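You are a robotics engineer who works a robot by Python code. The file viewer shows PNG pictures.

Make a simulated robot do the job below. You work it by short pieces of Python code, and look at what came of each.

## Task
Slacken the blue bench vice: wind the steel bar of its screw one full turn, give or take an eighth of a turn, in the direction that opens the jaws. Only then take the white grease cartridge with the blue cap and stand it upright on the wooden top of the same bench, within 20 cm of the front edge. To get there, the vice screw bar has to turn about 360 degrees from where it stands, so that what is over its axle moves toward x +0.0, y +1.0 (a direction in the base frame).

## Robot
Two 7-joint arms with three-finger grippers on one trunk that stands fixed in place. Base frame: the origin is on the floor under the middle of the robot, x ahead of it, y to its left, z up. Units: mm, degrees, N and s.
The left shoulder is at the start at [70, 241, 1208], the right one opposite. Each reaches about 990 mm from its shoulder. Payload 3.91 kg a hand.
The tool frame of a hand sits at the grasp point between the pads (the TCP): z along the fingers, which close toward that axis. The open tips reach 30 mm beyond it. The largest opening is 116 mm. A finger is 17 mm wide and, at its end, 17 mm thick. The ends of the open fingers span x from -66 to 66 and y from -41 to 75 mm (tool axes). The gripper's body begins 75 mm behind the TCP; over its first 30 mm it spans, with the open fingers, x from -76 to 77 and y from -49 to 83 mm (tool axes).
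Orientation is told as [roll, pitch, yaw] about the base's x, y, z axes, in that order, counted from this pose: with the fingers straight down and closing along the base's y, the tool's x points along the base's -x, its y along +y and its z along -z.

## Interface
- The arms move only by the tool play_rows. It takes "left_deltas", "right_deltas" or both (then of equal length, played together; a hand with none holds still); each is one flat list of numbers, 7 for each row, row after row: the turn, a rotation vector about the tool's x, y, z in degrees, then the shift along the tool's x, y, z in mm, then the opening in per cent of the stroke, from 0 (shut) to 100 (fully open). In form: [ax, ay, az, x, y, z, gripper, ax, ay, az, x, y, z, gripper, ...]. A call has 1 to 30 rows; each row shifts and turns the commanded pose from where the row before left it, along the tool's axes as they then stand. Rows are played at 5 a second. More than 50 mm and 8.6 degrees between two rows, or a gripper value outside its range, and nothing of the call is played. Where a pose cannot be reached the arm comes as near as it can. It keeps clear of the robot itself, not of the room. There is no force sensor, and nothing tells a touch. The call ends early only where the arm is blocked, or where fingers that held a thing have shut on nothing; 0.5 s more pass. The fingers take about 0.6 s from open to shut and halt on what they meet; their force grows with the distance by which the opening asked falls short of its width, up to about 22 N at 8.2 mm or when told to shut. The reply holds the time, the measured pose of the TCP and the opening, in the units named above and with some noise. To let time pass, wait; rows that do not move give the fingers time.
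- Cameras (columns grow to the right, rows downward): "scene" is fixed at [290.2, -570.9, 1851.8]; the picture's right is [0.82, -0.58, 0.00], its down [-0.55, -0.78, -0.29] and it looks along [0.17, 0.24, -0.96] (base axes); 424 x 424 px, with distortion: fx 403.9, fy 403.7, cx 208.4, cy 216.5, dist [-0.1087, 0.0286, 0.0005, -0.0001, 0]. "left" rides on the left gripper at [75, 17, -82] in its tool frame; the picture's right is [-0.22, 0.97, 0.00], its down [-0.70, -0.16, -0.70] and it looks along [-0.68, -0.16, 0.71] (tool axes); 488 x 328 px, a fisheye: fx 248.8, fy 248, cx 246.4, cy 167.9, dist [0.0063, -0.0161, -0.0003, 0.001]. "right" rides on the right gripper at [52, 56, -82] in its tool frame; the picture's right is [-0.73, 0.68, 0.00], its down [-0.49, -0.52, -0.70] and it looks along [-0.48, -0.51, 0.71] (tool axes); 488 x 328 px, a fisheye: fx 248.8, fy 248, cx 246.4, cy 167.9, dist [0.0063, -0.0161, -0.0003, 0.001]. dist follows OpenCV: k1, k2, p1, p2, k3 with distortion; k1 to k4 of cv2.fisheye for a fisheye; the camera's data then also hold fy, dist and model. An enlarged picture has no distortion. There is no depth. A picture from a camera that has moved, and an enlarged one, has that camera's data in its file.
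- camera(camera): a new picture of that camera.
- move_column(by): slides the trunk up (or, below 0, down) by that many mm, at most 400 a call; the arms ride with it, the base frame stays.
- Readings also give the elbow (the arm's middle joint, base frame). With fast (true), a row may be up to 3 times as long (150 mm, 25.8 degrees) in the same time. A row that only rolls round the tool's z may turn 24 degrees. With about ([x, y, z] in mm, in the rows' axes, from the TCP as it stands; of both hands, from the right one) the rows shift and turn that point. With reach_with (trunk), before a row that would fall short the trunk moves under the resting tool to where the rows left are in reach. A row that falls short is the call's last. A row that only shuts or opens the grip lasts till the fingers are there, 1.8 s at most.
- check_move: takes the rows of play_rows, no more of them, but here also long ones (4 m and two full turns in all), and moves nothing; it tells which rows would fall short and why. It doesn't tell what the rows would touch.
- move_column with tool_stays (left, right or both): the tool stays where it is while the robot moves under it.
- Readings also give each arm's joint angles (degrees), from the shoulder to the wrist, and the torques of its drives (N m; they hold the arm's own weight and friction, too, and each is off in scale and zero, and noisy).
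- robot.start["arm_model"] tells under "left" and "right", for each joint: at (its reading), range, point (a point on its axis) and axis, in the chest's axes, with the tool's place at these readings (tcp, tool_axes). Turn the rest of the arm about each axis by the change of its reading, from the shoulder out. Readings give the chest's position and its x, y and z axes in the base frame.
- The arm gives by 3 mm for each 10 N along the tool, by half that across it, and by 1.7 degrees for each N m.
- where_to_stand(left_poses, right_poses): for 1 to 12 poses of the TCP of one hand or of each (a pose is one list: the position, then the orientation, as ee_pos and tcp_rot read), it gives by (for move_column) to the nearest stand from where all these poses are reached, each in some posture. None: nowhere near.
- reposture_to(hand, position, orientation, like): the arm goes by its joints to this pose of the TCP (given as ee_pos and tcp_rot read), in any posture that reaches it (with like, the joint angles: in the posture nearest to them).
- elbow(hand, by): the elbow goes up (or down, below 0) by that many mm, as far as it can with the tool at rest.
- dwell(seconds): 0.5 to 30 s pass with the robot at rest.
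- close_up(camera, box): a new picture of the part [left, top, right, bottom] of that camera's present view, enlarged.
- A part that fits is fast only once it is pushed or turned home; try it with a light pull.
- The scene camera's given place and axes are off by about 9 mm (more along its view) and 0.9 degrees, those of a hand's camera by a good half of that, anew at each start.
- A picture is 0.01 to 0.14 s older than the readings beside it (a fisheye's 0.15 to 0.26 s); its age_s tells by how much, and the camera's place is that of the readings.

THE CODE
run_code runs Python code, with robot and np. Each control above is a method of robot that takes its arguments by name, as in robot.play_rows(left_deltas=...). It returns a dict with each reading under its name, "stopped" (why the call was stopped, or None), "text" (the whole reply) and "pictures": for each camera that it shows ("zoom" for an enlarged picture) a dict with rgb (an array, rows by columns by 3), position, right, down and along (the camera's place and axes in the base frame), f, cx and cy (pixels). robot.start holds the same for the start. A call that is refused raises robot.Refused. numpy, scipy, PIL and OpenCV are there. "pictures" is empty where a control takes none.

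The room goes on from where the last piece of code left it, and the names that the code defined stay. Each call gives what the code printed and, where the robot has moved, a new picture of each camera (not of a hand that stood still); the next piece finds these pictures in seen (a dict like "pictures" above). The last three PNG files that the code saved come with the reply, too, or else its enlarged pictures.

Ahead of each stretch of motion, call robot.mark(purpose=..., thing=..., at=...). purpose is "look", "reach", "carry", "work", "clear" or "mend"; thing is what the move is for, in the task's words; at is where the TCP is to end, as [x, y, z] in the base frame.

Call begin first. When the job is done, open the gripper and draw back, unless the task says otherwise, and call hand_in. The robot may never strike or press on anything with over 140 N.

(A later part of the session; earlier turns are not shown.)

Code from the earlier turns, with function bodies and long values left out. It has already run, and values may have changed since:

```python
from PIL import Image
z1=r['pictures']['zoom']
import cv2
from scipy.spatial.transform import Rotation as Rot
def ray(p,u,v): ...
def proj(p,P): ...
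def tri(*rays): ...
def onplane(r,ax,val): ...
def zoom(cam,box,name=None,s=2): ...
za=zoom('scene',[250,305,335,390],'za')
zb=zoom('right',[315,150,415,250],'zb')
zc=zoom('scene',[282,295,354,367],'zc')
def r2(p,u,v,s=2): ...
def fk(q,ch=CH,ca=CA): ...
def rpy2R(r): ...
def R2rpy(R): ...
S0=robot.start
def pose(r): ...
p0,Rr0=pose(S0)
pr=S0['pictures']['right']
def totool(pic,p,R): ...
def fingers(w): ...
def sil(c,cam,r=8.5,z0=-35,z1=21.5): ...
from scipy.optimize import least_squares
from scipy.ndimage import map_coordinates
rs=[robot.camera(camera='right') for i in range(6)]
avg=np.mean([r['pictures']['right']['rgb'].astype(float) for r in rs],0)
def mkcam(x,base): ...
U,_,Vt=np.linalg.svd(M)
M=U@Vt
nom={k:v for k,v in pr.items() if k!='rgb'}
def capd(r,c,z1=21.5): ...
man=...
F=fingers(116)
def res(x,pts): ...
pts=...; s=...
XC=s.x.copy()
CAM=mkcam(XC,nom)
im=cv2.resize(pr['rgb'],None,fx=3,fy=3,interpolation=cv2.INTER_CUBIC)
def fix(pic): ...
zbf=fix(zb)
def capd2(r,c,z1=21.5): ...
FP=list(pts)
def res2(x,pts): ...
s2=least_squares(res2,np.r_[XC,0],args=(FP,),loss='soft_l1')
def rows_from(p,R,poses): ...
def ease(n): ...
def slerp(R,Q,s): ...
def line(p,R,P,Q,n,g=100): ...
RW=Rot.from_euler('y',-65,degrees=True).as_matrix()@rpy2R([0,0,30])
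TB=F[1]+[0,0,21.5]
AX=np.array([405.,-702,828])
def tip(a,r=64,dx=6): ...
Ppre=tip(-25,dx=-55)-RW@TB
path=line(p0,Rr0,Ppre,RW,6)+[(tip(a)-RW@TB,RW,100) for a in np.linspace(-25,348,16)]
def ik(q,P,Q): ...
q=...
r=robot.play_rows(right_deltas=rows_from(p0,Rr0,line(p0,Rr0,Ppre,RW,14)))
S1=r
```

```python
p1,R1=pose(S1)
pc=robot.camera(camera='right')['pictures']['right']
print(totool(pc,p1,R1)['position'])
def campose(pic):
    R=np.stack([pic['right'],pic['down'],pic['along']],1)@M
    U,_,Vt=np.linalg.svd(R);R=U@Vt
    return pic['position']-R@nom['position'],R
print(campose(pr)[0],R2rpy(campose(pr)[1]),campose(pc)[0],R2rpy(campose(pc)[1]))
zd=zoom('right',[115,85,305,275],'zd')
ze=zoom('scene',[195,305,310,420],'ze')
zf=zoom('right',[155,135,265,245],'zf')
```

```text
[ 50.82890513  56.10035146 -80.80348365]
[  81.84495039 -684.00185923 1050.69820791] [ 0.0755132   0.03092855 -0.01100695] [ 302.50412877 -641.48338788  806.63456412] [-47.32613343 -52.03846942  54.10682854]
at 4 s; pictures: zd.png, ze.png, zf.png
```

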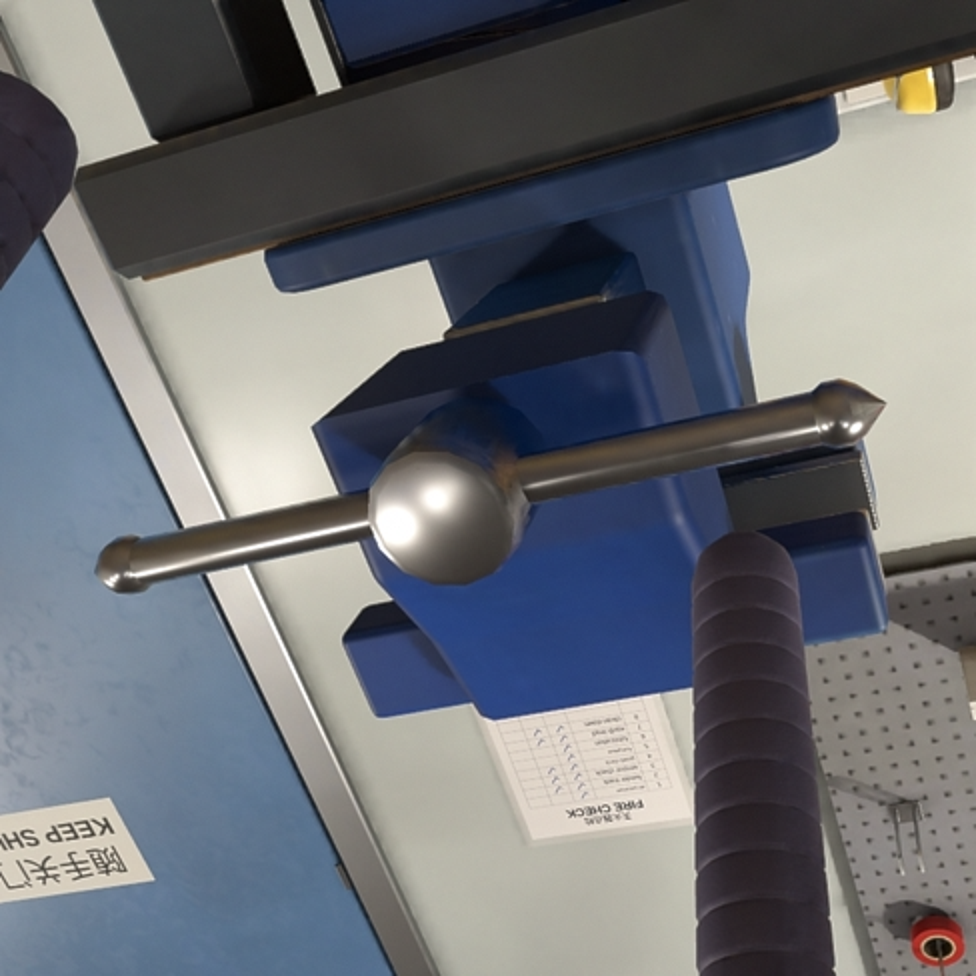

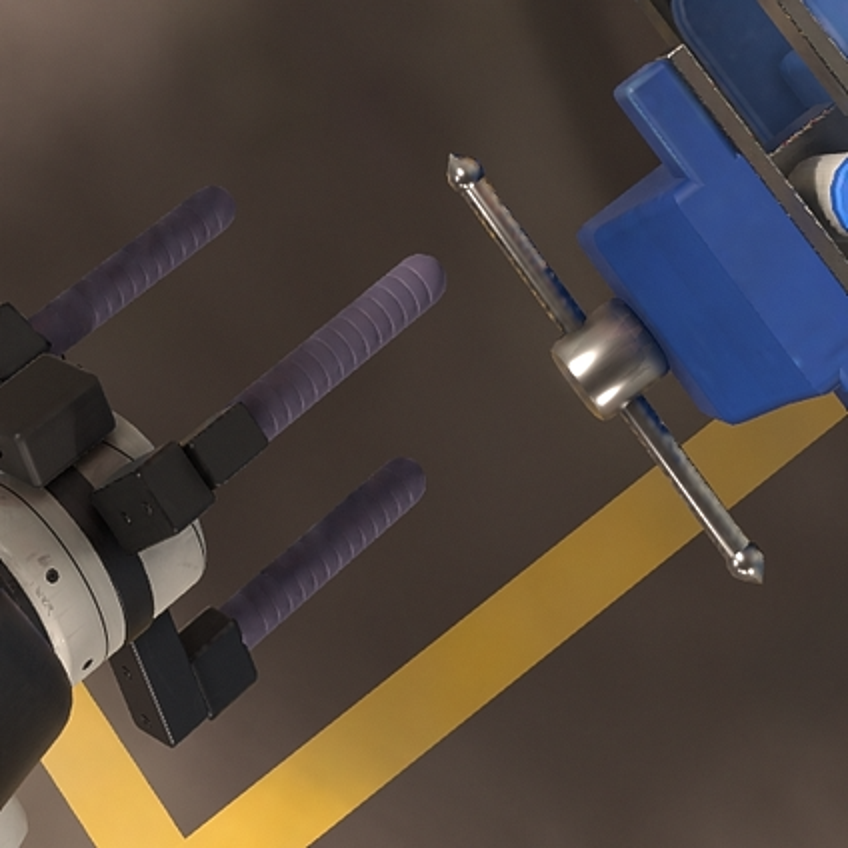

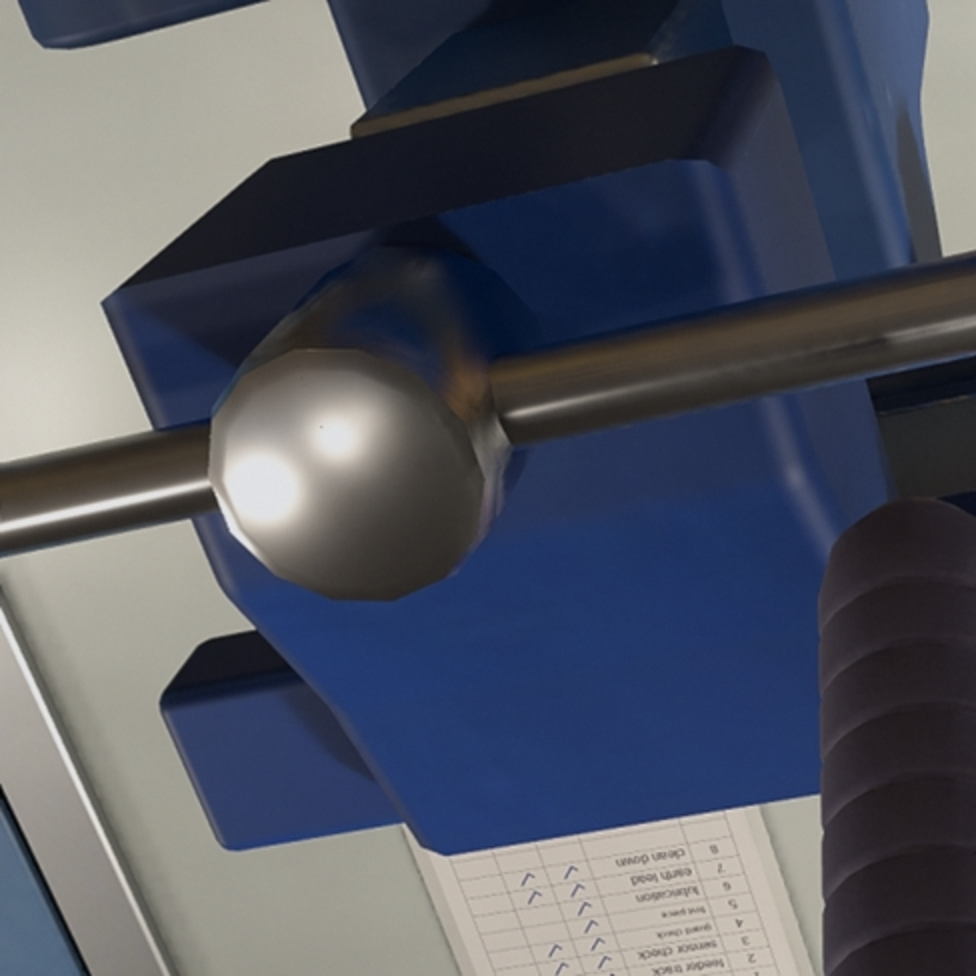

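```python
def handcam(pic,x):
    p,R=campose(pic);c=mkcam(x,nom);q=dict(pic);q['position']=p+R@c['position']
    for k in('right','down','along'):q[k]=R@c[k]
    return q
def h(u,v,s=2): return np.array([(u+.5)/s-.5,(v+.5)/s-.5])
OBS={
'ballR':[('s',za,h(478,762)),('h',zb,h(70,373)),('h',zd,h(126,564))],
'ballL':[('s',za,h(96,235)),('h',zd,h(842,414))],
'tipR':[('s',za,h(498,787)),('h',zb,h(46,385)),('h',zd,h(95,571))],
'tipL':[('s',za,h(77,206)),('h',zd,h(887,404))],
'hub':[('s',za,h(247,517)),('h',zb,h(322,202)),('h',zf,h(347,475))],
'cap':[('s',zc,h(419,424)),('h',zb,h(688,717))],
'mjR':[('s',zc,h(563,800)),('h',zb,h(325,737))],
'fjR':[('s',zc,h(697,692)),('h',zb,h(400,783))],
'wood':[('s',z1,h(289,322,1)),('h',zb,h(106,460)),('h',zd,h(144,280))],
}
pc1,Rc1=campose(zd)
KN=[(ze,pc1+Rc1@(F[i]+[0,0,21.5]),uv) for i,uv in enumerate([h(213,207),h(422,277),h(404,479)])]
def solve(OBS,KN):
    names=list(OBS)
    X0=[tri(*[ray(p if t=='s' else fix(p),*uv) for t,p,uv in OBS[n]])[0] for n in names]
    def rb(x):
        out=[x[:3]/6,x[3:6]/.6,(x[6:9]-XC[:3])/.7,(x[9:12]-XC[3:6])/.25]
        c=mkcam(x[6:12],nom)
        for f in F: out.append((proj(c,f+[0,0,15])-proj(CAM,f+[0,0,15]))[0]/.5)
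        for i,n in enumerate(names):
            for t,p,uv in OBS[n]:
                c=mkcam(x[:6],p) if t=='s' else handcam(p,x[6:12]);X=x[12+3*i:15+3*i]
                out.append((proj(c,X)[0]-uv)/p['f']*((X-c['position'])@c['along'])/.5)
        for p,X,uv in KN:
            c=mkcam(x[:6],p);out.append((proj(c,X)[0]-uv)/p['f']*1000/.5)
        return np.concatenate(out)
    s=least_squares(rb,np.r_[np.zeros(6),XC[:6],np.ravel(X0)],loss='soft_l1')
    print(s.x[:12].round(2),np.abs(s.fun).max().round(1),s.fun.std().round(2))
    PT={n:s.x[12+3*i:15+3*i] for i,n in enumerate(names)}
    for n in PT:print(n,PT[n].round(1))
    return s.x[:6],s.x[6:12],PT
XS,XH,PT=solve(OBS,KN)
print('finger B',pc1+Rc1@TB)
zfh=handcam(zf,XH);zbh=handcam(zb,XH);zas=mkcam(XS,za)
print('TR',tri(r2(zfh,226,585),r2(zbh,285,400),r2(zas,450,570)))
print('TL',tri(r2(zfh,795,475),r2(zbh,578,258),r2(zas,258,318)))
print('BR',tri(r2(zfh,103,302),r2(zbh,238,305)))
print('top R',tri(r2(zfh,430,850),r2(zbh,340,505),r2(zas,565,535)))
```

```text
[-0.65  1.24 -0.98  0.    1.09 -0.12 -6.29  7.    0.72  0.36 -0.86 -0.4 ] 1.8 0.6
ballR [ 384.3 -774.8  846.2]
ballL [ 383.1 -623.   846.2]
tipR [ 384.3 -782.2  846.1]
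tipL [ 383.5 -614.6  846.2]
hub [ 373.1 -698.3  846.5]
cap [ 475.9 -698.4  940.5]
mjR [ 457.2 -770.2  924.1]
fjR [ 490.9 -768.9  925.7]
wood [ 487.2 -816.5  799.8]
finger B [ 349.77355581 -641.57117296  858.11362355]
TR (array([ 403.5, -733. ,  869.1]), [0.3, 0.6, 0.3])
TL (array([ 402.3, -661.5,  869.8]), [1.1, 1.3, 1.2])
BR (array([ 408.6, -736.3,  833. ]), [0.5, 0.5])
top R (array([ 415.8, -731.3,  908.1]), [9.8, 12.1, 10.4])
at 4 s; pictures: none, as the robot has not moved
```

```python
AX=np.array([383.7,-698.6,846.3]);CP=TB-[0,0,8.8];RC=60.
def crank(a,dx=0):
    t=np.radians(a);return AX+[dx-4*max(a+14,0)/360,RC*np.cos(t),-RC*np.sin(t)]-Rc1@CP
Pe=crank(-25)
ent=[(pc1+(Pe-pc1)*np.array([sx,sz,sz]),Rc1,100) for sx,sz in [(.12,.3),(.38,.75),(.68,1),(.92,1),(1,.9)]]
robot.mark(purpose='work',thing='steel bar of the vice screw',at=[float(v) for v in crank(60)])
angs=[-20,-16,-12,-7,-1,7,17,28,39,49,56,60]
path=ent+[(crank(a),Rc1,100) for a in angs]
r=robot.play_rows(right_deltas=rows_from(pc1,Rc1,path));S2=r
cmdP=path[-1][0]
def show(r):
    print(r['t'],r['stopped'])
    for k in r:
        if k.startswith('right') or k=='chest position':print(k,r[k])
show(r)
pc=robot.camera(camera='right')['pictures']['right'];print(cmdP,campose(pc)[0],R2rpy(campose(pc)[1]))
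zg=zoom('right',[130,90,360,320],'zg')
zh=zoom('scene',[240,295,350,405],'zh')
```

```text
7.7 None
right_ee_pos [343.5, -669.1, 739.4]
right_tcp_rot [-47.5, -51.9, 54.2]
right_width 116.0
right_joint angles [130.7, 79.1, -39.6, 93.0, -104.8, 75.9, -47.2]
right_joint torques [3.29, -17.79, 0.99, -0.81, 0.54, 0.77, 0.23]
right_elbow [124.4, -611.5, 1222.7]
right joints allow a turn about the tool's z of [220.0, -120.0]
chest position [2.8, -2.5, 1206.6]
[ 343.60690572 -668.49558152  739.19024185] [ 342.80740603 -668.87497695  738.76871675] [-47.59728365 -51.83617962  54.35373391]
at 8 s; pictures: scene, right, zg.png, zh.png
```

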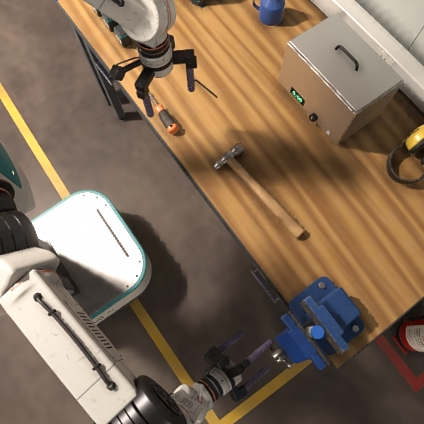

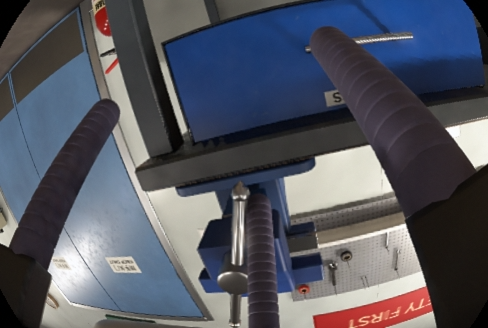

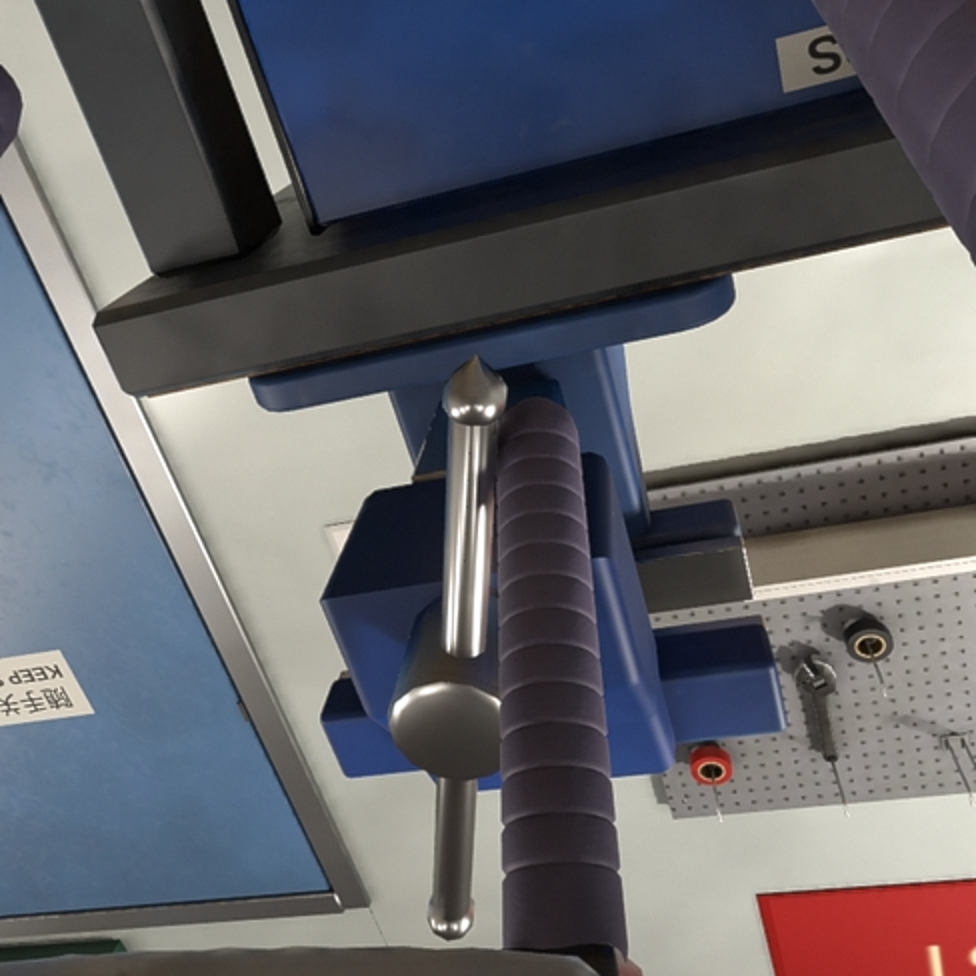

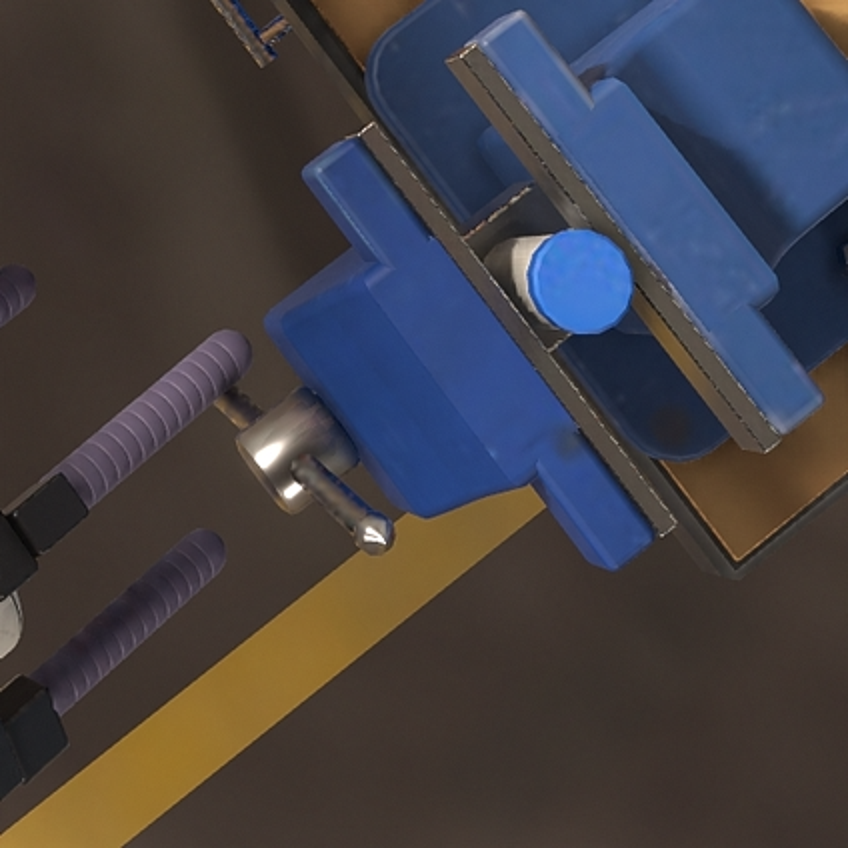

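```python
zgh=handcam(zg,XH);zhs=mkcam(XS,zh)
print('hub',tri(r2(zgh,449,730),r2(zhs,263,475)), onplane(r2(zhs,263,475),2,846.5))
b,_=tri(r2(zgh,451,917),r2(zhs,374,533));print('ballR',b,_,np.degrees(np.arctan2(b[2]-AX[2],AX[1]-b[1])))
b=onplane(r2(zgh,475,395),0,382.7);print(b,np.degrees(np.arctan2(AX[2]-b[2],b[1]-AX[1])))
print('mj',onplane(r2(zhs,676,523),2,924.1),'cap',onplane(r2(zhs,583,280),2,940.5),'fj',onplane(r2(zhs,765,453),2,925.7))
```

```text
hub (array([ 371.2, -699.7,  845. ]), [0.9, 0.9]) [ 371.6 -698.6  846.5]
ballR [ 381.8 -722.3  918.2] [1.3, 1.3] 71.756515057589
[ 382.7 -676.5  774.6] 72.86919862774901
mj [ 456.3 -769.3  924.1] cap [ 474.7 -698.1  940.5] fj [ 490.  -769.2  925.7]
at 8 s; pictures: none, as the robot has not moved
```

```python
robot.mark(purpose='work',thing='steel bar of the vice screw',at=[float(v) for v in crank(346.5)])
w=np.r_[.25,.55,.85,np.ones(17),.85,.6,.35,.15];angs=60+(346.5-60)*np.cumsum(w)/w.sum()
path=[(crank(a),Rc1,100) for a in angs]
r=robot.play_rows(right_deltas=rows_from(cmdP,Rc1,path));S3=r
cmdP=path[-1][0];show(r)
pc=robot.camera(camera='right')['pictures']['right'];print(cmdP,campose(pc)[0],R2rpy(campose(pc)[1]))
zi=zoom('right',[90,60,320,290],'zi')
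zj=zoom('scene',[240,295,350,405],'zj')
```

```text
13.0 None
right_ee_pos [340.1, -641.1, 804.9]
right_tcp_rot [-47.2, -51.8, 53.9]
right_width 116.0
right_joint angles [136.6, 65.8, -51.8, 106.8, -101.0, 86.0, -52.3]
right_joint torques [4.56, -16.94, -0.28, -0.2, 0.09, 0.37, 0.16]
right_elbow [171.0, -585.7, 1285.8]
right joints allow a turn about the tool's z of [220.0, -120.0]
chest position [3.1, -2.6, 1207.1]
[ 340.42357239 -640.15338629  805.15848791] [ 341.67721242 -639.11885639  806.45680018] [-47.33820142 -51.91890439  53.95691804]
at 13 s; pictures: scene, right, zi.png, zj.png
```

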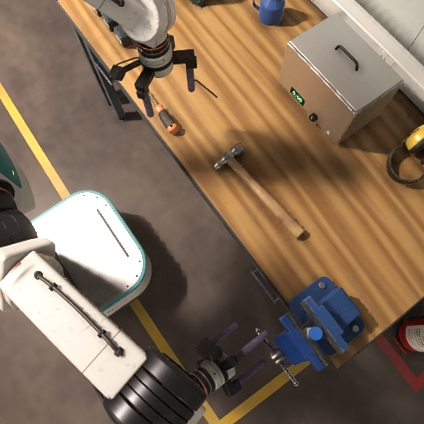

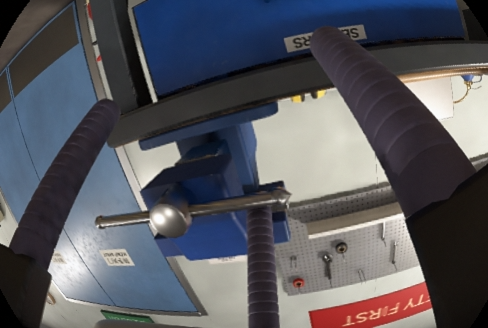

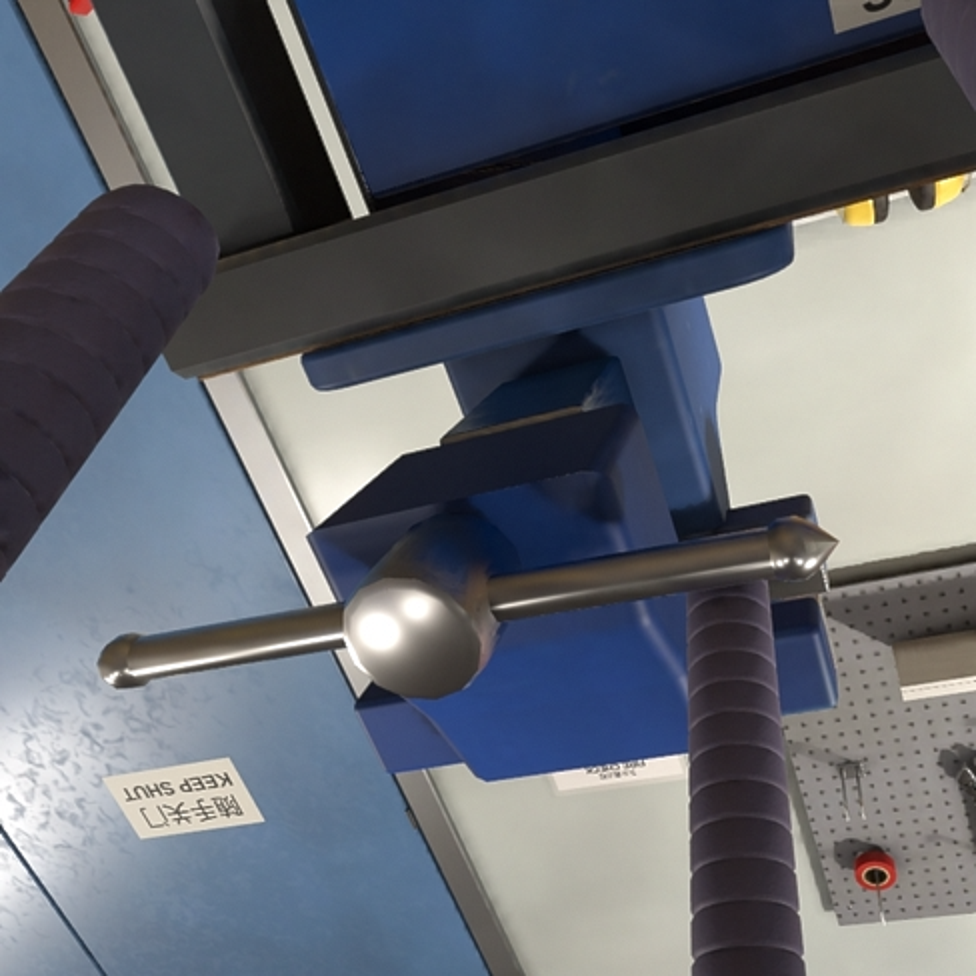

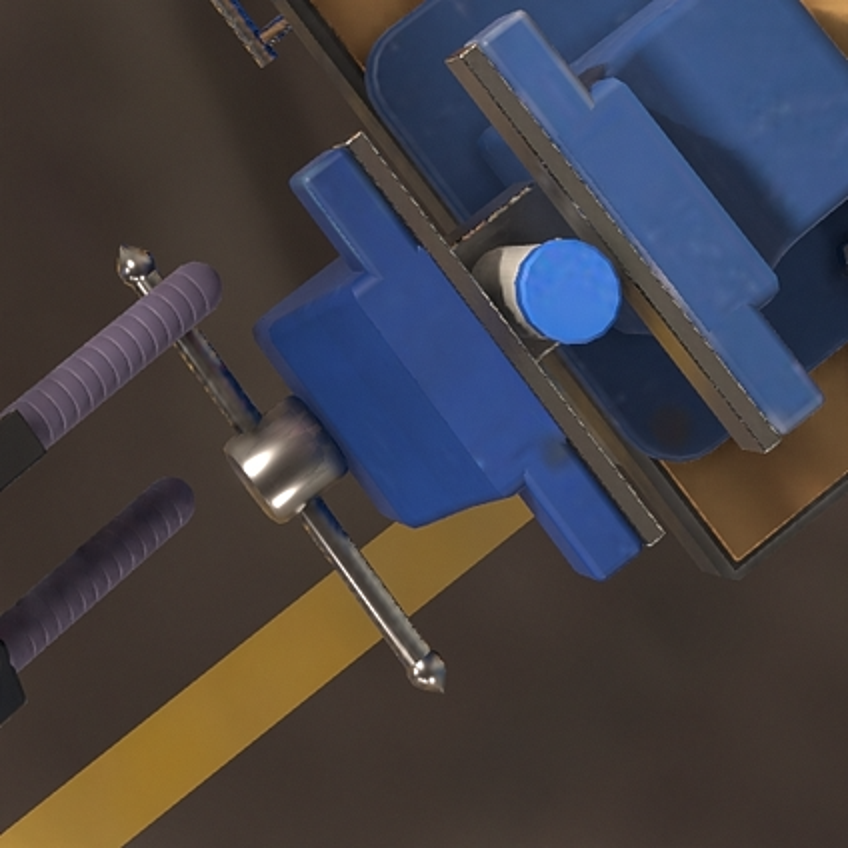

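```python
zih=handcam(zi,XH);zjs=mkcam(XS,zj)
bR,e1=tri(r2(zih,126,660),r2(zjs,427,671));bL,e2=tri(r2(zih,796,548),r2(zjs,136,265));print(bR,bL,e1,e2,360+np.degrees(np.arctan2(bR[2]-bL[2],bL[1]-bR[1])))
capP=onplane(r2(zjs,571,290),2,940.5);print('cap',capP,'mj',onplane(r2(zjs,663,533),2,924.1))
sc=mkcam(XS,seen['scene'])
for n,uv in dict(hend=(305,237),hhead=(228,157),base1=(290,301),base2=(324,277),spot=(322,252),spot2=(270,240),edge=(240,243),box=(337,146),s3=(350,225)).items():print(n,onplane(ray(sc,*uv),2,800))
RG=rpy2R([0,0,30])
Pup=np.array([capP[0]+.5,capP[1],940.5+30+35])
def bez(Ps,s):
    Ps=[np.array(p,float) for p in Ps]
    while len(Ps)>1:Ps=[a+(b-a)*s for a,b in zip(Ps,Ps[1:])]
    return Ps[0]
ctrl=[cmdP,cmdP+[-25,0,110],[370,-690,1050],Pup]
def up(s): return (bez(ctrl,s),slerp(Rc1,RG,s),100-45*min(1,max(0,(s-.3)/.6)))
def boxd(p,lo,hi): return np.linalg.norm(np.maximum(np.maximum(np.array(lo)-p,p-np.array(hi)),0))
for s in np.linspace(0,1,21):
    P,Q,g=up(s);d=[]
    for f in fingers(g*1.16):
        ps=[P+Q@(f+[0,0,z]) for z in np.linspace(-75,21.5,25)]
        d.append(round(min(min(boxd(p,[378,-783,846.3],[378,-614,846.3])-5,boxd(p,[366,-714,831],[400,-683,862]),boxd(p,[395,-738,830],[460,-659,926]),boxd(p,[430,-772,895],[600,-625,926]),boxd(p,[454,-716,860],[488,-681,941])) for p in ps)-8.5,1))
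    print(round(s,2),P.round(0),d)
pathU=[up(s) for s in ease(14)]
print(robot.check_move(right_deltas=rows_from(cmdP,Rc1,pathU+[(Pup-[0,0,50],RG,55),(Pup+[0,0,50],RG,55),(np.array([580,-540,1000.]),RG,55),(np.array([580,-540,890.]),RG,55)]))['text'])
```

```text
[ 378.  -774.7  845.4] [ 377.5 -622.7  848.3] [0.1, 0.1] [0.5, 0.5] 358.9069894462511
cap [ 470.  -698.3  940.5] mj [ 451.4 -769.2  924.1]
hend [ 631.6 -506.   800. ]
hhead [ 601.1 -197.4  800. ]
base1 [ 494.  -615.4  800. ]
base2 [ 604.8 -619.1  800. ]
spot [ 642.9 -564.4  800. ]
spot2 [ 550.  -457.7  800. ]
edge [ 480.  -417.7  800. ]
box [ 878.7 -351.4  800. ]
s3 [ 753.2 -552.   800. ]
0.0 [ 340. -640.  805.] [np.float64(78.3), np.float64(-0.1), np.float64(59.0)]
0.05 [ 337. -641.  822.] [np.float64(66.7), np.float64(11.4), np.float64(46.4)]
0.1 [ 335. -642.  839.] [np.float64(56.1), np.float64(10.2), np.float64(35.0)]
0.15 [ 334. -643.  856.] [np.float64(47.4), np.float64(8.1), np.float64(27.4)]
0.2 [ 335. -645.  873.] [np.float64(41.6), np.float64(5.3), np.float64(26.1)]
0.25 [ 336. -648.  889.] [np.float64(39.7), np.float64(2.4), np.float64(27.0)]
0.3 [ 339. -651.  905.] [np.float64(41.9), np.float64(5.8), np.float64(27.1)]
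0.35 [ 342. -655.  921.] [np.float64(47.0), np.float64(14.5), np.float64(31.0)]
0.4 [ 346. -658.  936.] [np.float64(55.2), np.float64(24.2), np.float64(39.6)]
0.45 [ 352. -662.  950.] [np.float64(64.9), np.float64(33.4), np.float64(46.2)]
0.5 [ 358. -666.  963.] [np.float64(57.0), np.float64(41.9), np.float64(40.9)]
0.55 [ 366. -670.  975.] [np.float64(50.6), np.float64(44.4), np.float64(37.5)]
0.6 [ 374. -674.  986.] [np.float64(46.8), np.float64(45.9), np.float64(37.1)]
0.65 [ 383. -678.  995.] [np.float64(45.4), np.float64(47.8), np.float64(39.1)]
0.7 [ 393. -682. 1003.] [np.float64(46.4), np.float64(49.8), np.float64(42.7)]
0.75 [ 404. -686. 1008.] [np.float64(48.9), np.float64(51.5), np.float64(47.1)]
0.8 [ 416. -689. 1012.] [np.float64(52.5), np.float64(52.0), np.float64(51.8)]
0.85 [ 428. -692. 1014.] [np.float64(54.9), np.float64(50.7), np.float64(54.8)]
0.9 [ 442. -695. 1014.] [np.float64(52.7), np.float64(47.4), np.float64(50.5)]
0.95 [ 456. -697. 1011.] [np.float64(45.3), np.float64(43.0), np.float64(44.2)]
1.0 [ 470. -698. 1006.] [np.float64(38.1), np.float64(40.2), np.float64(38.0)]
every row is in reach
at 13 s; pictures: scene
```

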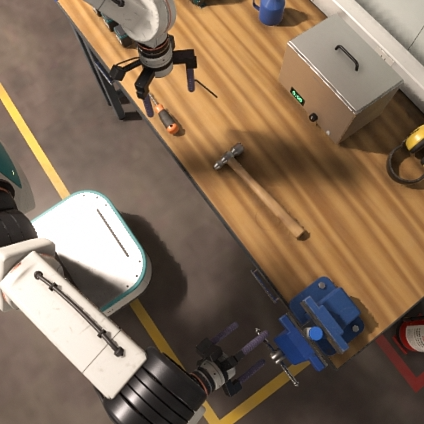

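```python
ctrl=[cmdP,cmdP+[-60,0,120],[365,-685,1045],Pup]
md=[]
for s in np.linspace(0.04,1,40):
    P,Q,g=up(s)
    ps=[P+Q@(f+[0,0,z]) for f in fingers(g*1.16) for z in np.linspace(-75,21.5,25)]
    md.append(min(min(boxd(p,[378,-783,846.3],[378,-614,846.3])-5,boxd(p,[366,-714,831],[400,-683,862]),boxd(p,[395,-738,830],[460,-659,926]),boxd(p,[430,-772,895],[600,-625,926]),boxd(p,[454,-716,860],[488,-681,941])) for p in ps)-8.5)
print(np.round(md))
assert min(md)>9
robot.mark(purpose='reach',thing='white grease cartridge with the blue cap',at=[float(Pup[0]),float(Pup[1]),957.])
pathU=[up(s) for s in ease(15)]
r=robot.play_rows(right_deltas=rows_from(cmdP,Rc1,pathU));S4=r;cmdP=Pup.copy();show(r)
pc=robot.camera(camera='right')['pictures']['right'];print(cmdP,campose(pc)[0],R2rpy(campose(pc)[1]))
zk=zoom('right',[130,0,360,230],'zk')
zm=zoom('right',[195,35,295,135],'zm')
```

```text
[10. 14. 15. 15. 15. 14. 14. 13. 11. 10. 11. 14. 17. 21. 25. 29. 33. 37.
 41. 45. 48. 50. 49. 47. 46. 46. 46. 46. 47. 48. 49. 51. 50. 50. 48. 46.
 44. 42. 41. 38.]
16.4 None
right_ee_pos [472.7, -699.9, 1006.0]
right_tcp_rot [0.1, 0.2, 29.8]
right_width 63.6
right_joint angles [110.3, 7.7, -74.2, 84.5, -138.6, 88.5, 37.9]
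right_joint torques [22.13, -6.42, -10.23, -2.86, 0.14, -0.2, 0.06]
right_elbow [415.5, -321.9, 1326.6]
right joints allow a turn about the tool's z of [170.0, -230.0]
chest position [4.0, -1.7, 1209.0]
[ 470.5 -698.3 1005.5] [ 471.18746445 -700.26633634 1006.50667909] [ 0.06563269  0.25345675 29.78816512]
at 16 s; pictures: scene, right, zk.png, zm.png
```

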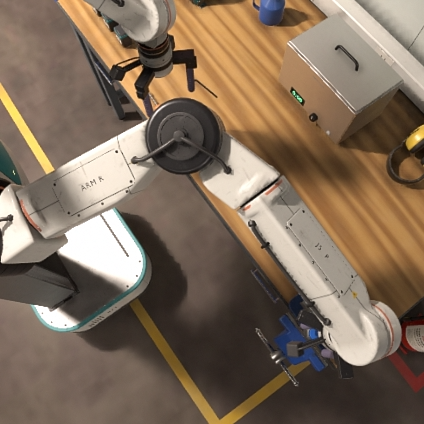

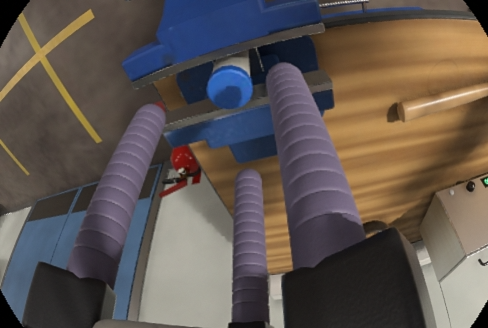

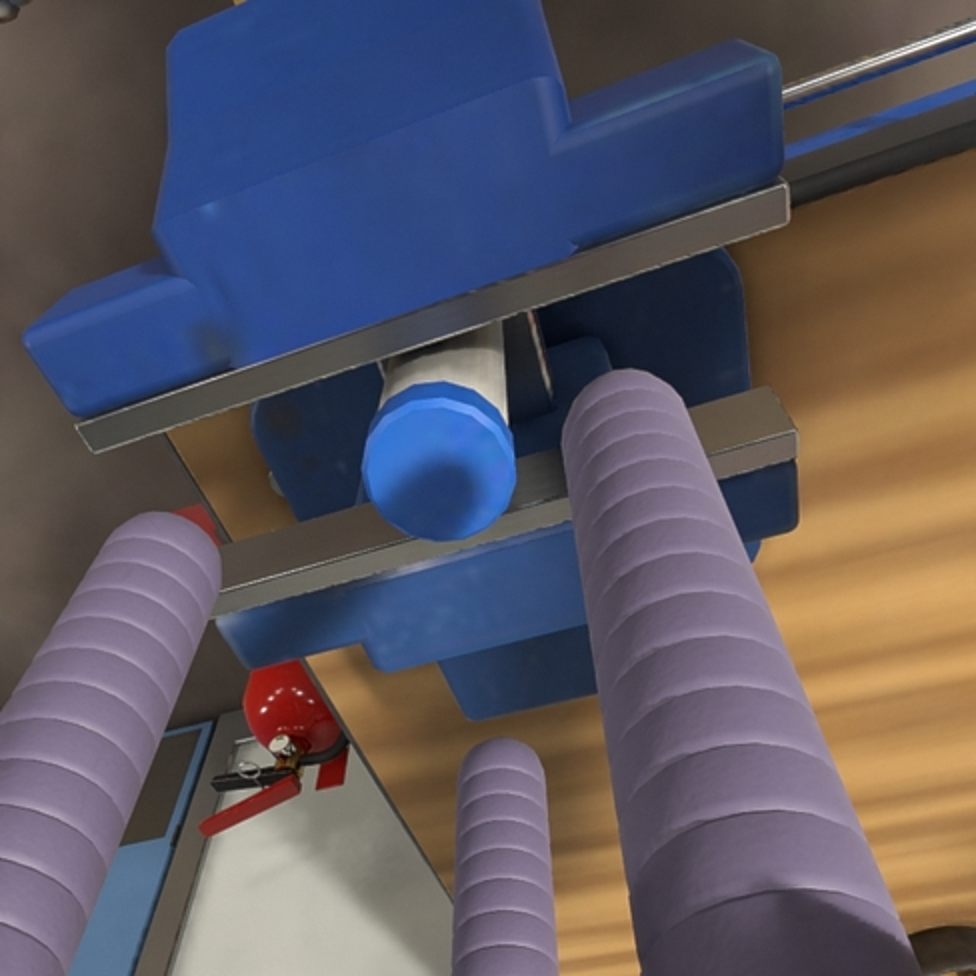

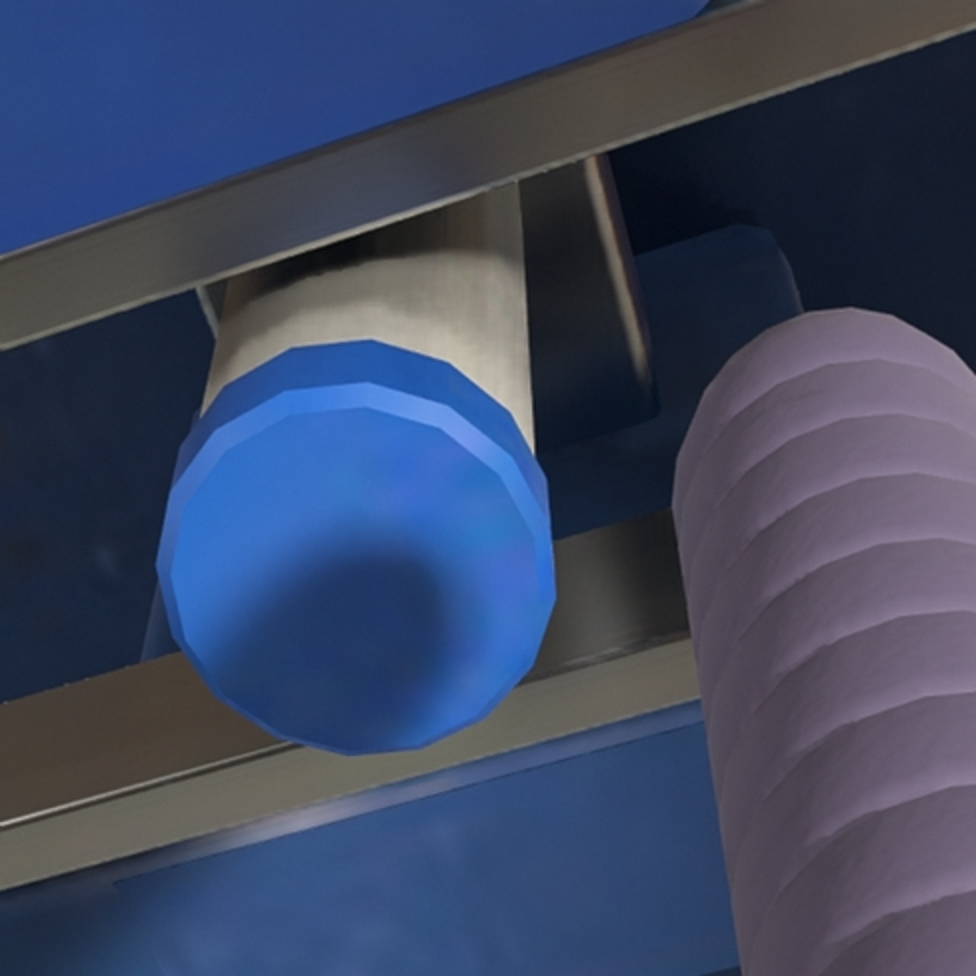

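```python
def sh(p,dx): q=dict(p);q['position']=p['position']+[dx,0,0];return q
OBS2={k:list(v) for k,v in OBS.items()}
d=5.6
OBS2['cap'].append(('h',sh(zm,d),h(355,582)))
OBS2['mjR'].append(('h',sh(zk,d),h(93,454)))
OBS2['mjL']=[('s',zc,h(97,181)),('h',sh(zk,d),h(790,220))]
OBS2['fjL']=[('s',zc,h(226,83)),('h',zk,h(797,429))]
OBS2['fjL2']=[('s',zc,h(249,65)),('h',zk,h(798,458))]
OBS2['wood'].append(('h',zg,h(146,398)));OBS2['wood'].append(('h',zi,h(203,380)))
XS2,XH2,PT2=solve(OBS2,KN)
zkh=handcam(zk,XH2);zmh=handcam(zm,XH2)
for z in(922,925,928):
    a=onplane(r2(zkh,93,454),2,z);b=onplane(r2(zkh,790,220),2,z);print(z,a,b,np.linalg.norm(a-b),onplane(r2(zkh,797,429),2,z))
for z in(938,941,944):
    print(z,onplane(r2(zmh,355,582),2,z),np.linalg.norm(onplane(r2(zmh,157,572),2,z-1.5)-onplane(r2(zmh,555,572),2,z-1.5)))
print('slide edge',[ (onplane(r2(zmh,625,270),2,z),onplane(r2(mkcam(XS2,zj),500,208),2,z),onplane(r2(mkcam(XS2,zj),548,352),2,z)) for z in(850,860,870,880)])
```

```text
[-4.37 -0.65  0.96  0.11  0.88 -0.21 -6.34  7.23  0.84  0.44 -0.91 -0.29] 6.1 1.0
ballR [ 384.3 -775.4  846.5]
ballL [ 383.2 -623.3  846.3]
tipR [ 384.3 -782.8  846.3]
tipL [ 383.5 -614.9  846.4]
hub [ 373.1 -698.7  846.8]
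cap [ 475.4 -699.4  941.2]
mjR [ 456.6 -771.2  925.1]
fjR [ 490.6 -769.8  926.4]
wood [ 487.1 -817.2  800.6]
mjL [ 456.6 -628.2  923.3]
fjL [ 490.2 -628.4  923.4]
fjL2 [ 496.2 -628.5  924.2]
922 [ 452.  -773.9  922. ] [ 451.1 -627.9  922. ] 146.00277394625076 [ 491.  -628.1  922. ]
925 [ 451. -772.  925.] [ 450.2 -628.6  925. ] 143.4022315028605 [ 489.4 -628.8  925. ]
928 [ 450.1 -770.1  928. ] [ 449.3 -629.3  928. ] 140.80227270893045 [ 487.7 -629.5  928. ]
938 [ 471.  -700.8  938. ] 30.967240755353096
941 [ 469.6 -700.1  941. ] 30.334963326168694
944 [ 468.2 -699.4  944. ] 29.702693480558267
slide edge [(array([ 486.5, -679.1,  850. ]), array([ 485.7, -678.4,  850. ]), array([ 469.7, -722.4,  850. ])), (array([ 482.9, -678.6,  860. ]), array([ 483.7, -677.3,  860. ]), array([ 467.8, -720.9,  860. ])), (array([ 479.2, -678.2,  870. ]), array([ 481.7, -676.3,  870. ]), array([ 466. , -719.4,  870. ])), (array([ 475.6, -677.7,  880. ]), array([ 479.7, -675.2,  880. ]), array([ 464.2, -717.9,  880. ]))]
at 16 s; pictures: none, as the robot has not moved
```

```python
pc4,Rc4=campose(zk)
PG=np.array([469.8,-700.0,956.0])
r=robot.play_rows(right_deltas=rows_from(pc4,Rc4,line(pc4,Rc4,PG,Rc4,6,g=40)));S5=r;show(r)
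pc=robot.camera(camera='right')['pictures']['right'];print(campose(pc)[0],R2rpy(campose(pc)[1]))
zn=zoom('right',[100,0,370,270],'zn')
zo=zoom('scene',[270,295,360,385],'zo')
```

```text
18.0 None
right_ee_pos [469.0, -701.2, 954.5]
right_tcp_rot [0.1, 0.2, 29.8]
right_width 46.5
right_joint angles [106.0, 8.6, -71.3, 84.8, -133.2, 84.4, 38.2]
right_joint torques [22.14, -5.79, -9.68, -2.9, 0.36, 0.02, 0.12]
right_elbow [421.3, -326.5, 1295.2]
right joints allow a turn about the tool's z of [150.0, -230.0]
chest position [3.9, -1.7, 1209.0]
[ 470.14329588 -701.16091787  955.59406781] [ 0.03318832  0.30262498 29.77296194]
at 18 s; pictures: scene, right, zn.png, zo.png
```

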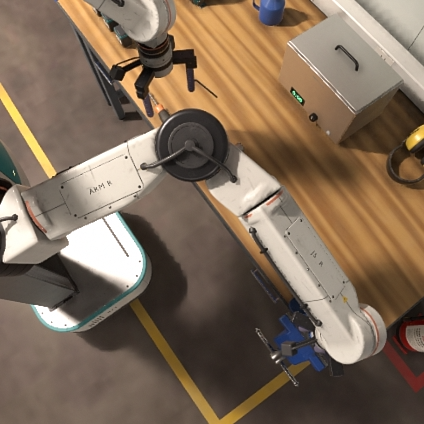

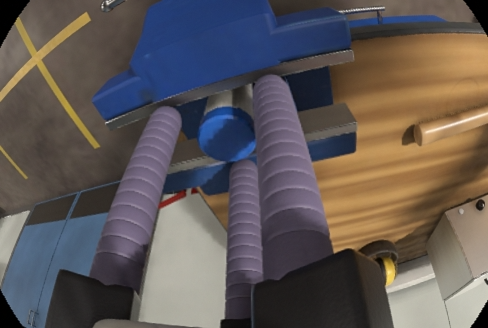

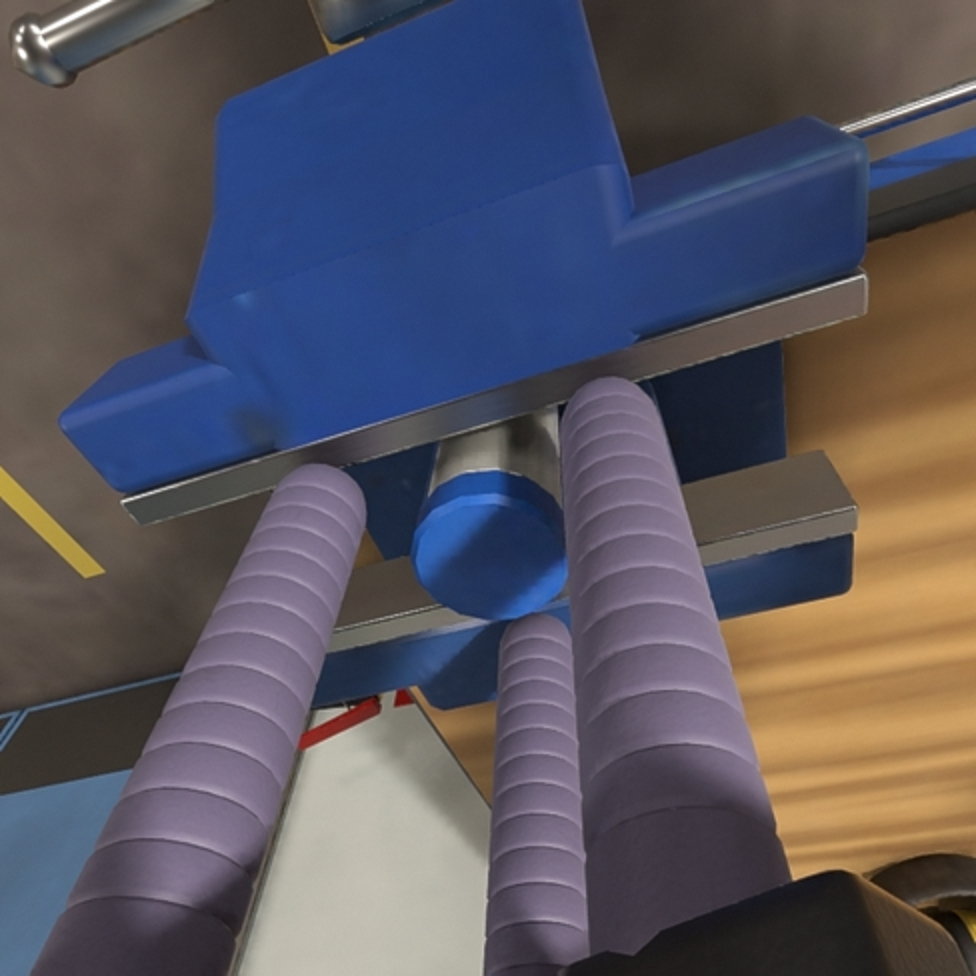

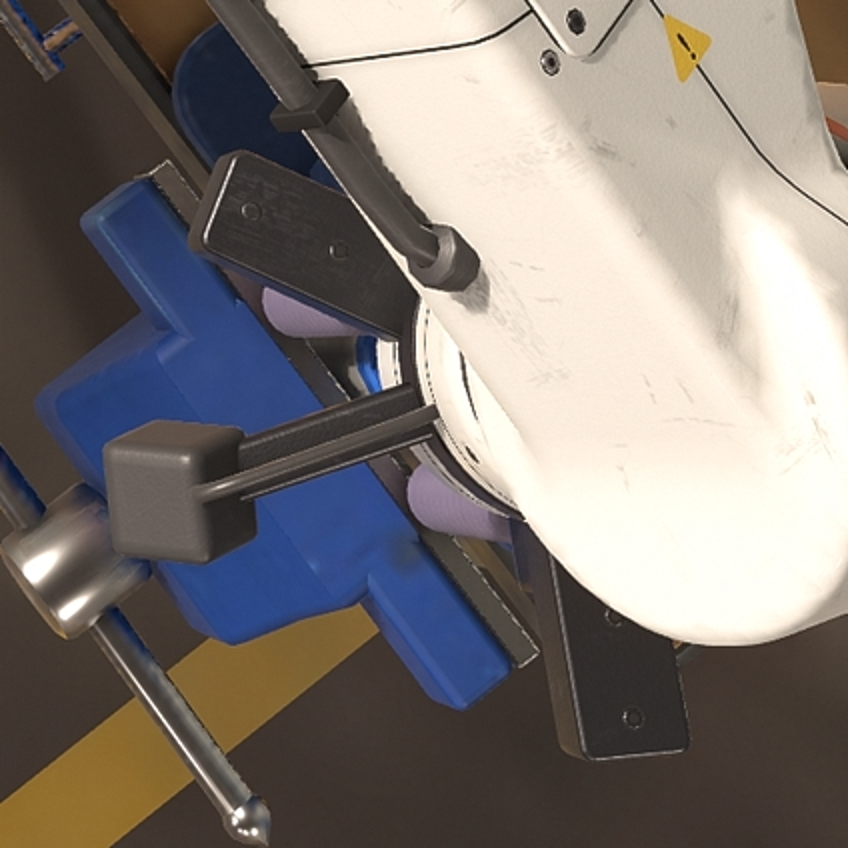

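```python
znh=handcam(zn,XH2);pc5,Rc5=campose(zn)
for z in(922,925,928):
    a=onplane(r2(znh,140,526),2,z);b=onplane(r2(znh,867,314),2,z);print(z,a,b,np.linalg.norm(a-b))
for z in(938,941,944): print(z,onplane(r2(znh,491,563),2,z))
print(tri(r2(znh,140,526),r2(zkh,93,454)),tri(r2(znh,867,314),r2(zkh,790,220)),tri(r2(znh,491,563),r2(zmh,355,582)))
print('tip centre',pc5+Rc5@[0,0,21.5])
```

```text
922 [ 453.  -774.4  922. ] [ 453.1 -628.1  922. ] 146.30003417634592
925 [ 451.6 -771.6  925. ] [ 451.7 -629.2  925. ] 142.4000351123552
928 [ 450.2 -768.9  928. ] [ 450.3 -630.2  928. ] 138.70003604902192
938 [ 472.6 -701.2  938. ]
941 [ 470.4 -700.2  941. ]
944 [ 468.2 -699.2  944. ]
(array([ 451.4, -771.9,  924.9]), [0.3, 0.3]) (array([ 449.1, -630.3,  929.7]), [0.7, 0.7]) (array([ 468.3, -699.4,  943.8]), [0.1, 0.1])
tip centre [ 470.03854327 -701.20649696  934.09437132]
at 18 s; pictures: none, as the robot has not moved
```

```python
Pg=pc5+[0,0.8,0]
r=robot.play_rows(right_deltas=rows_from(pc5,Rc5,[(Pg,Rc5,30),(Pg,Rc5,17)]));S6=r;show(r)
zp=zoom('right',[170,50,300,180],'zp')
assert 24<r['right_width']<33
PL=Pg+[2.5,0,92]
robot.mark(purpose='carry',thing='white grease cartridge with the blue cap',at=[555.,-535.,892.])
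path=[(Pg+[2.5*min(1,s*6),0,92*s],Rc5,17) for s in ease(8)]
r=robot.play_rows(right_deltas=rows_from(Pg,Rc5,path));S7=r;show(r)
zq=zoom('right',[170,30,300,160],'zq')
zs_=zoom('scene',[270,295,360,385],'zs')
```

```text
19.4 None
right_ee_pos [470.0, -699.3, 954.5]
right_tcp_rot [0.1, 0.1, 29.7]
right_width 28.4
right_joint angles [106.1, 8.3, -71.3, 85.1, -133.0, 84.3, 38.2]
right_joint torques [22.56, -3.64, -9.97, -1.68, -0.12, -0.2, 0.06]
right_elbow [424.2, -324.2, 1300.6]
right joints allow a turn about the tool's z of [150.0, -230.0]
chest position [4.0, -1.6, 1209.0]
21.3 None
right_ee_pos [473.2, -698.9, 1046.8]
right_tcp_rot [0.2, 0.2, 29.7]
right_width 28.4
right_joint angles [113.2, 6.8, -76.7, 84.1, -142.9, 92.5, 37.4]
right_joint torques [22.53, -6.14, -10.06, -4.02, 0.02, -0.06, 0.04]
right_elbow [406.7, -315.7, 1348.3]
right joints allow a turn about the tool's z of [180.0, -230.0]
chest position [4.0, -1.7, 1209.0]
at 21 s; pictures: scene, right, zp.png, zq.png, zs.png
```

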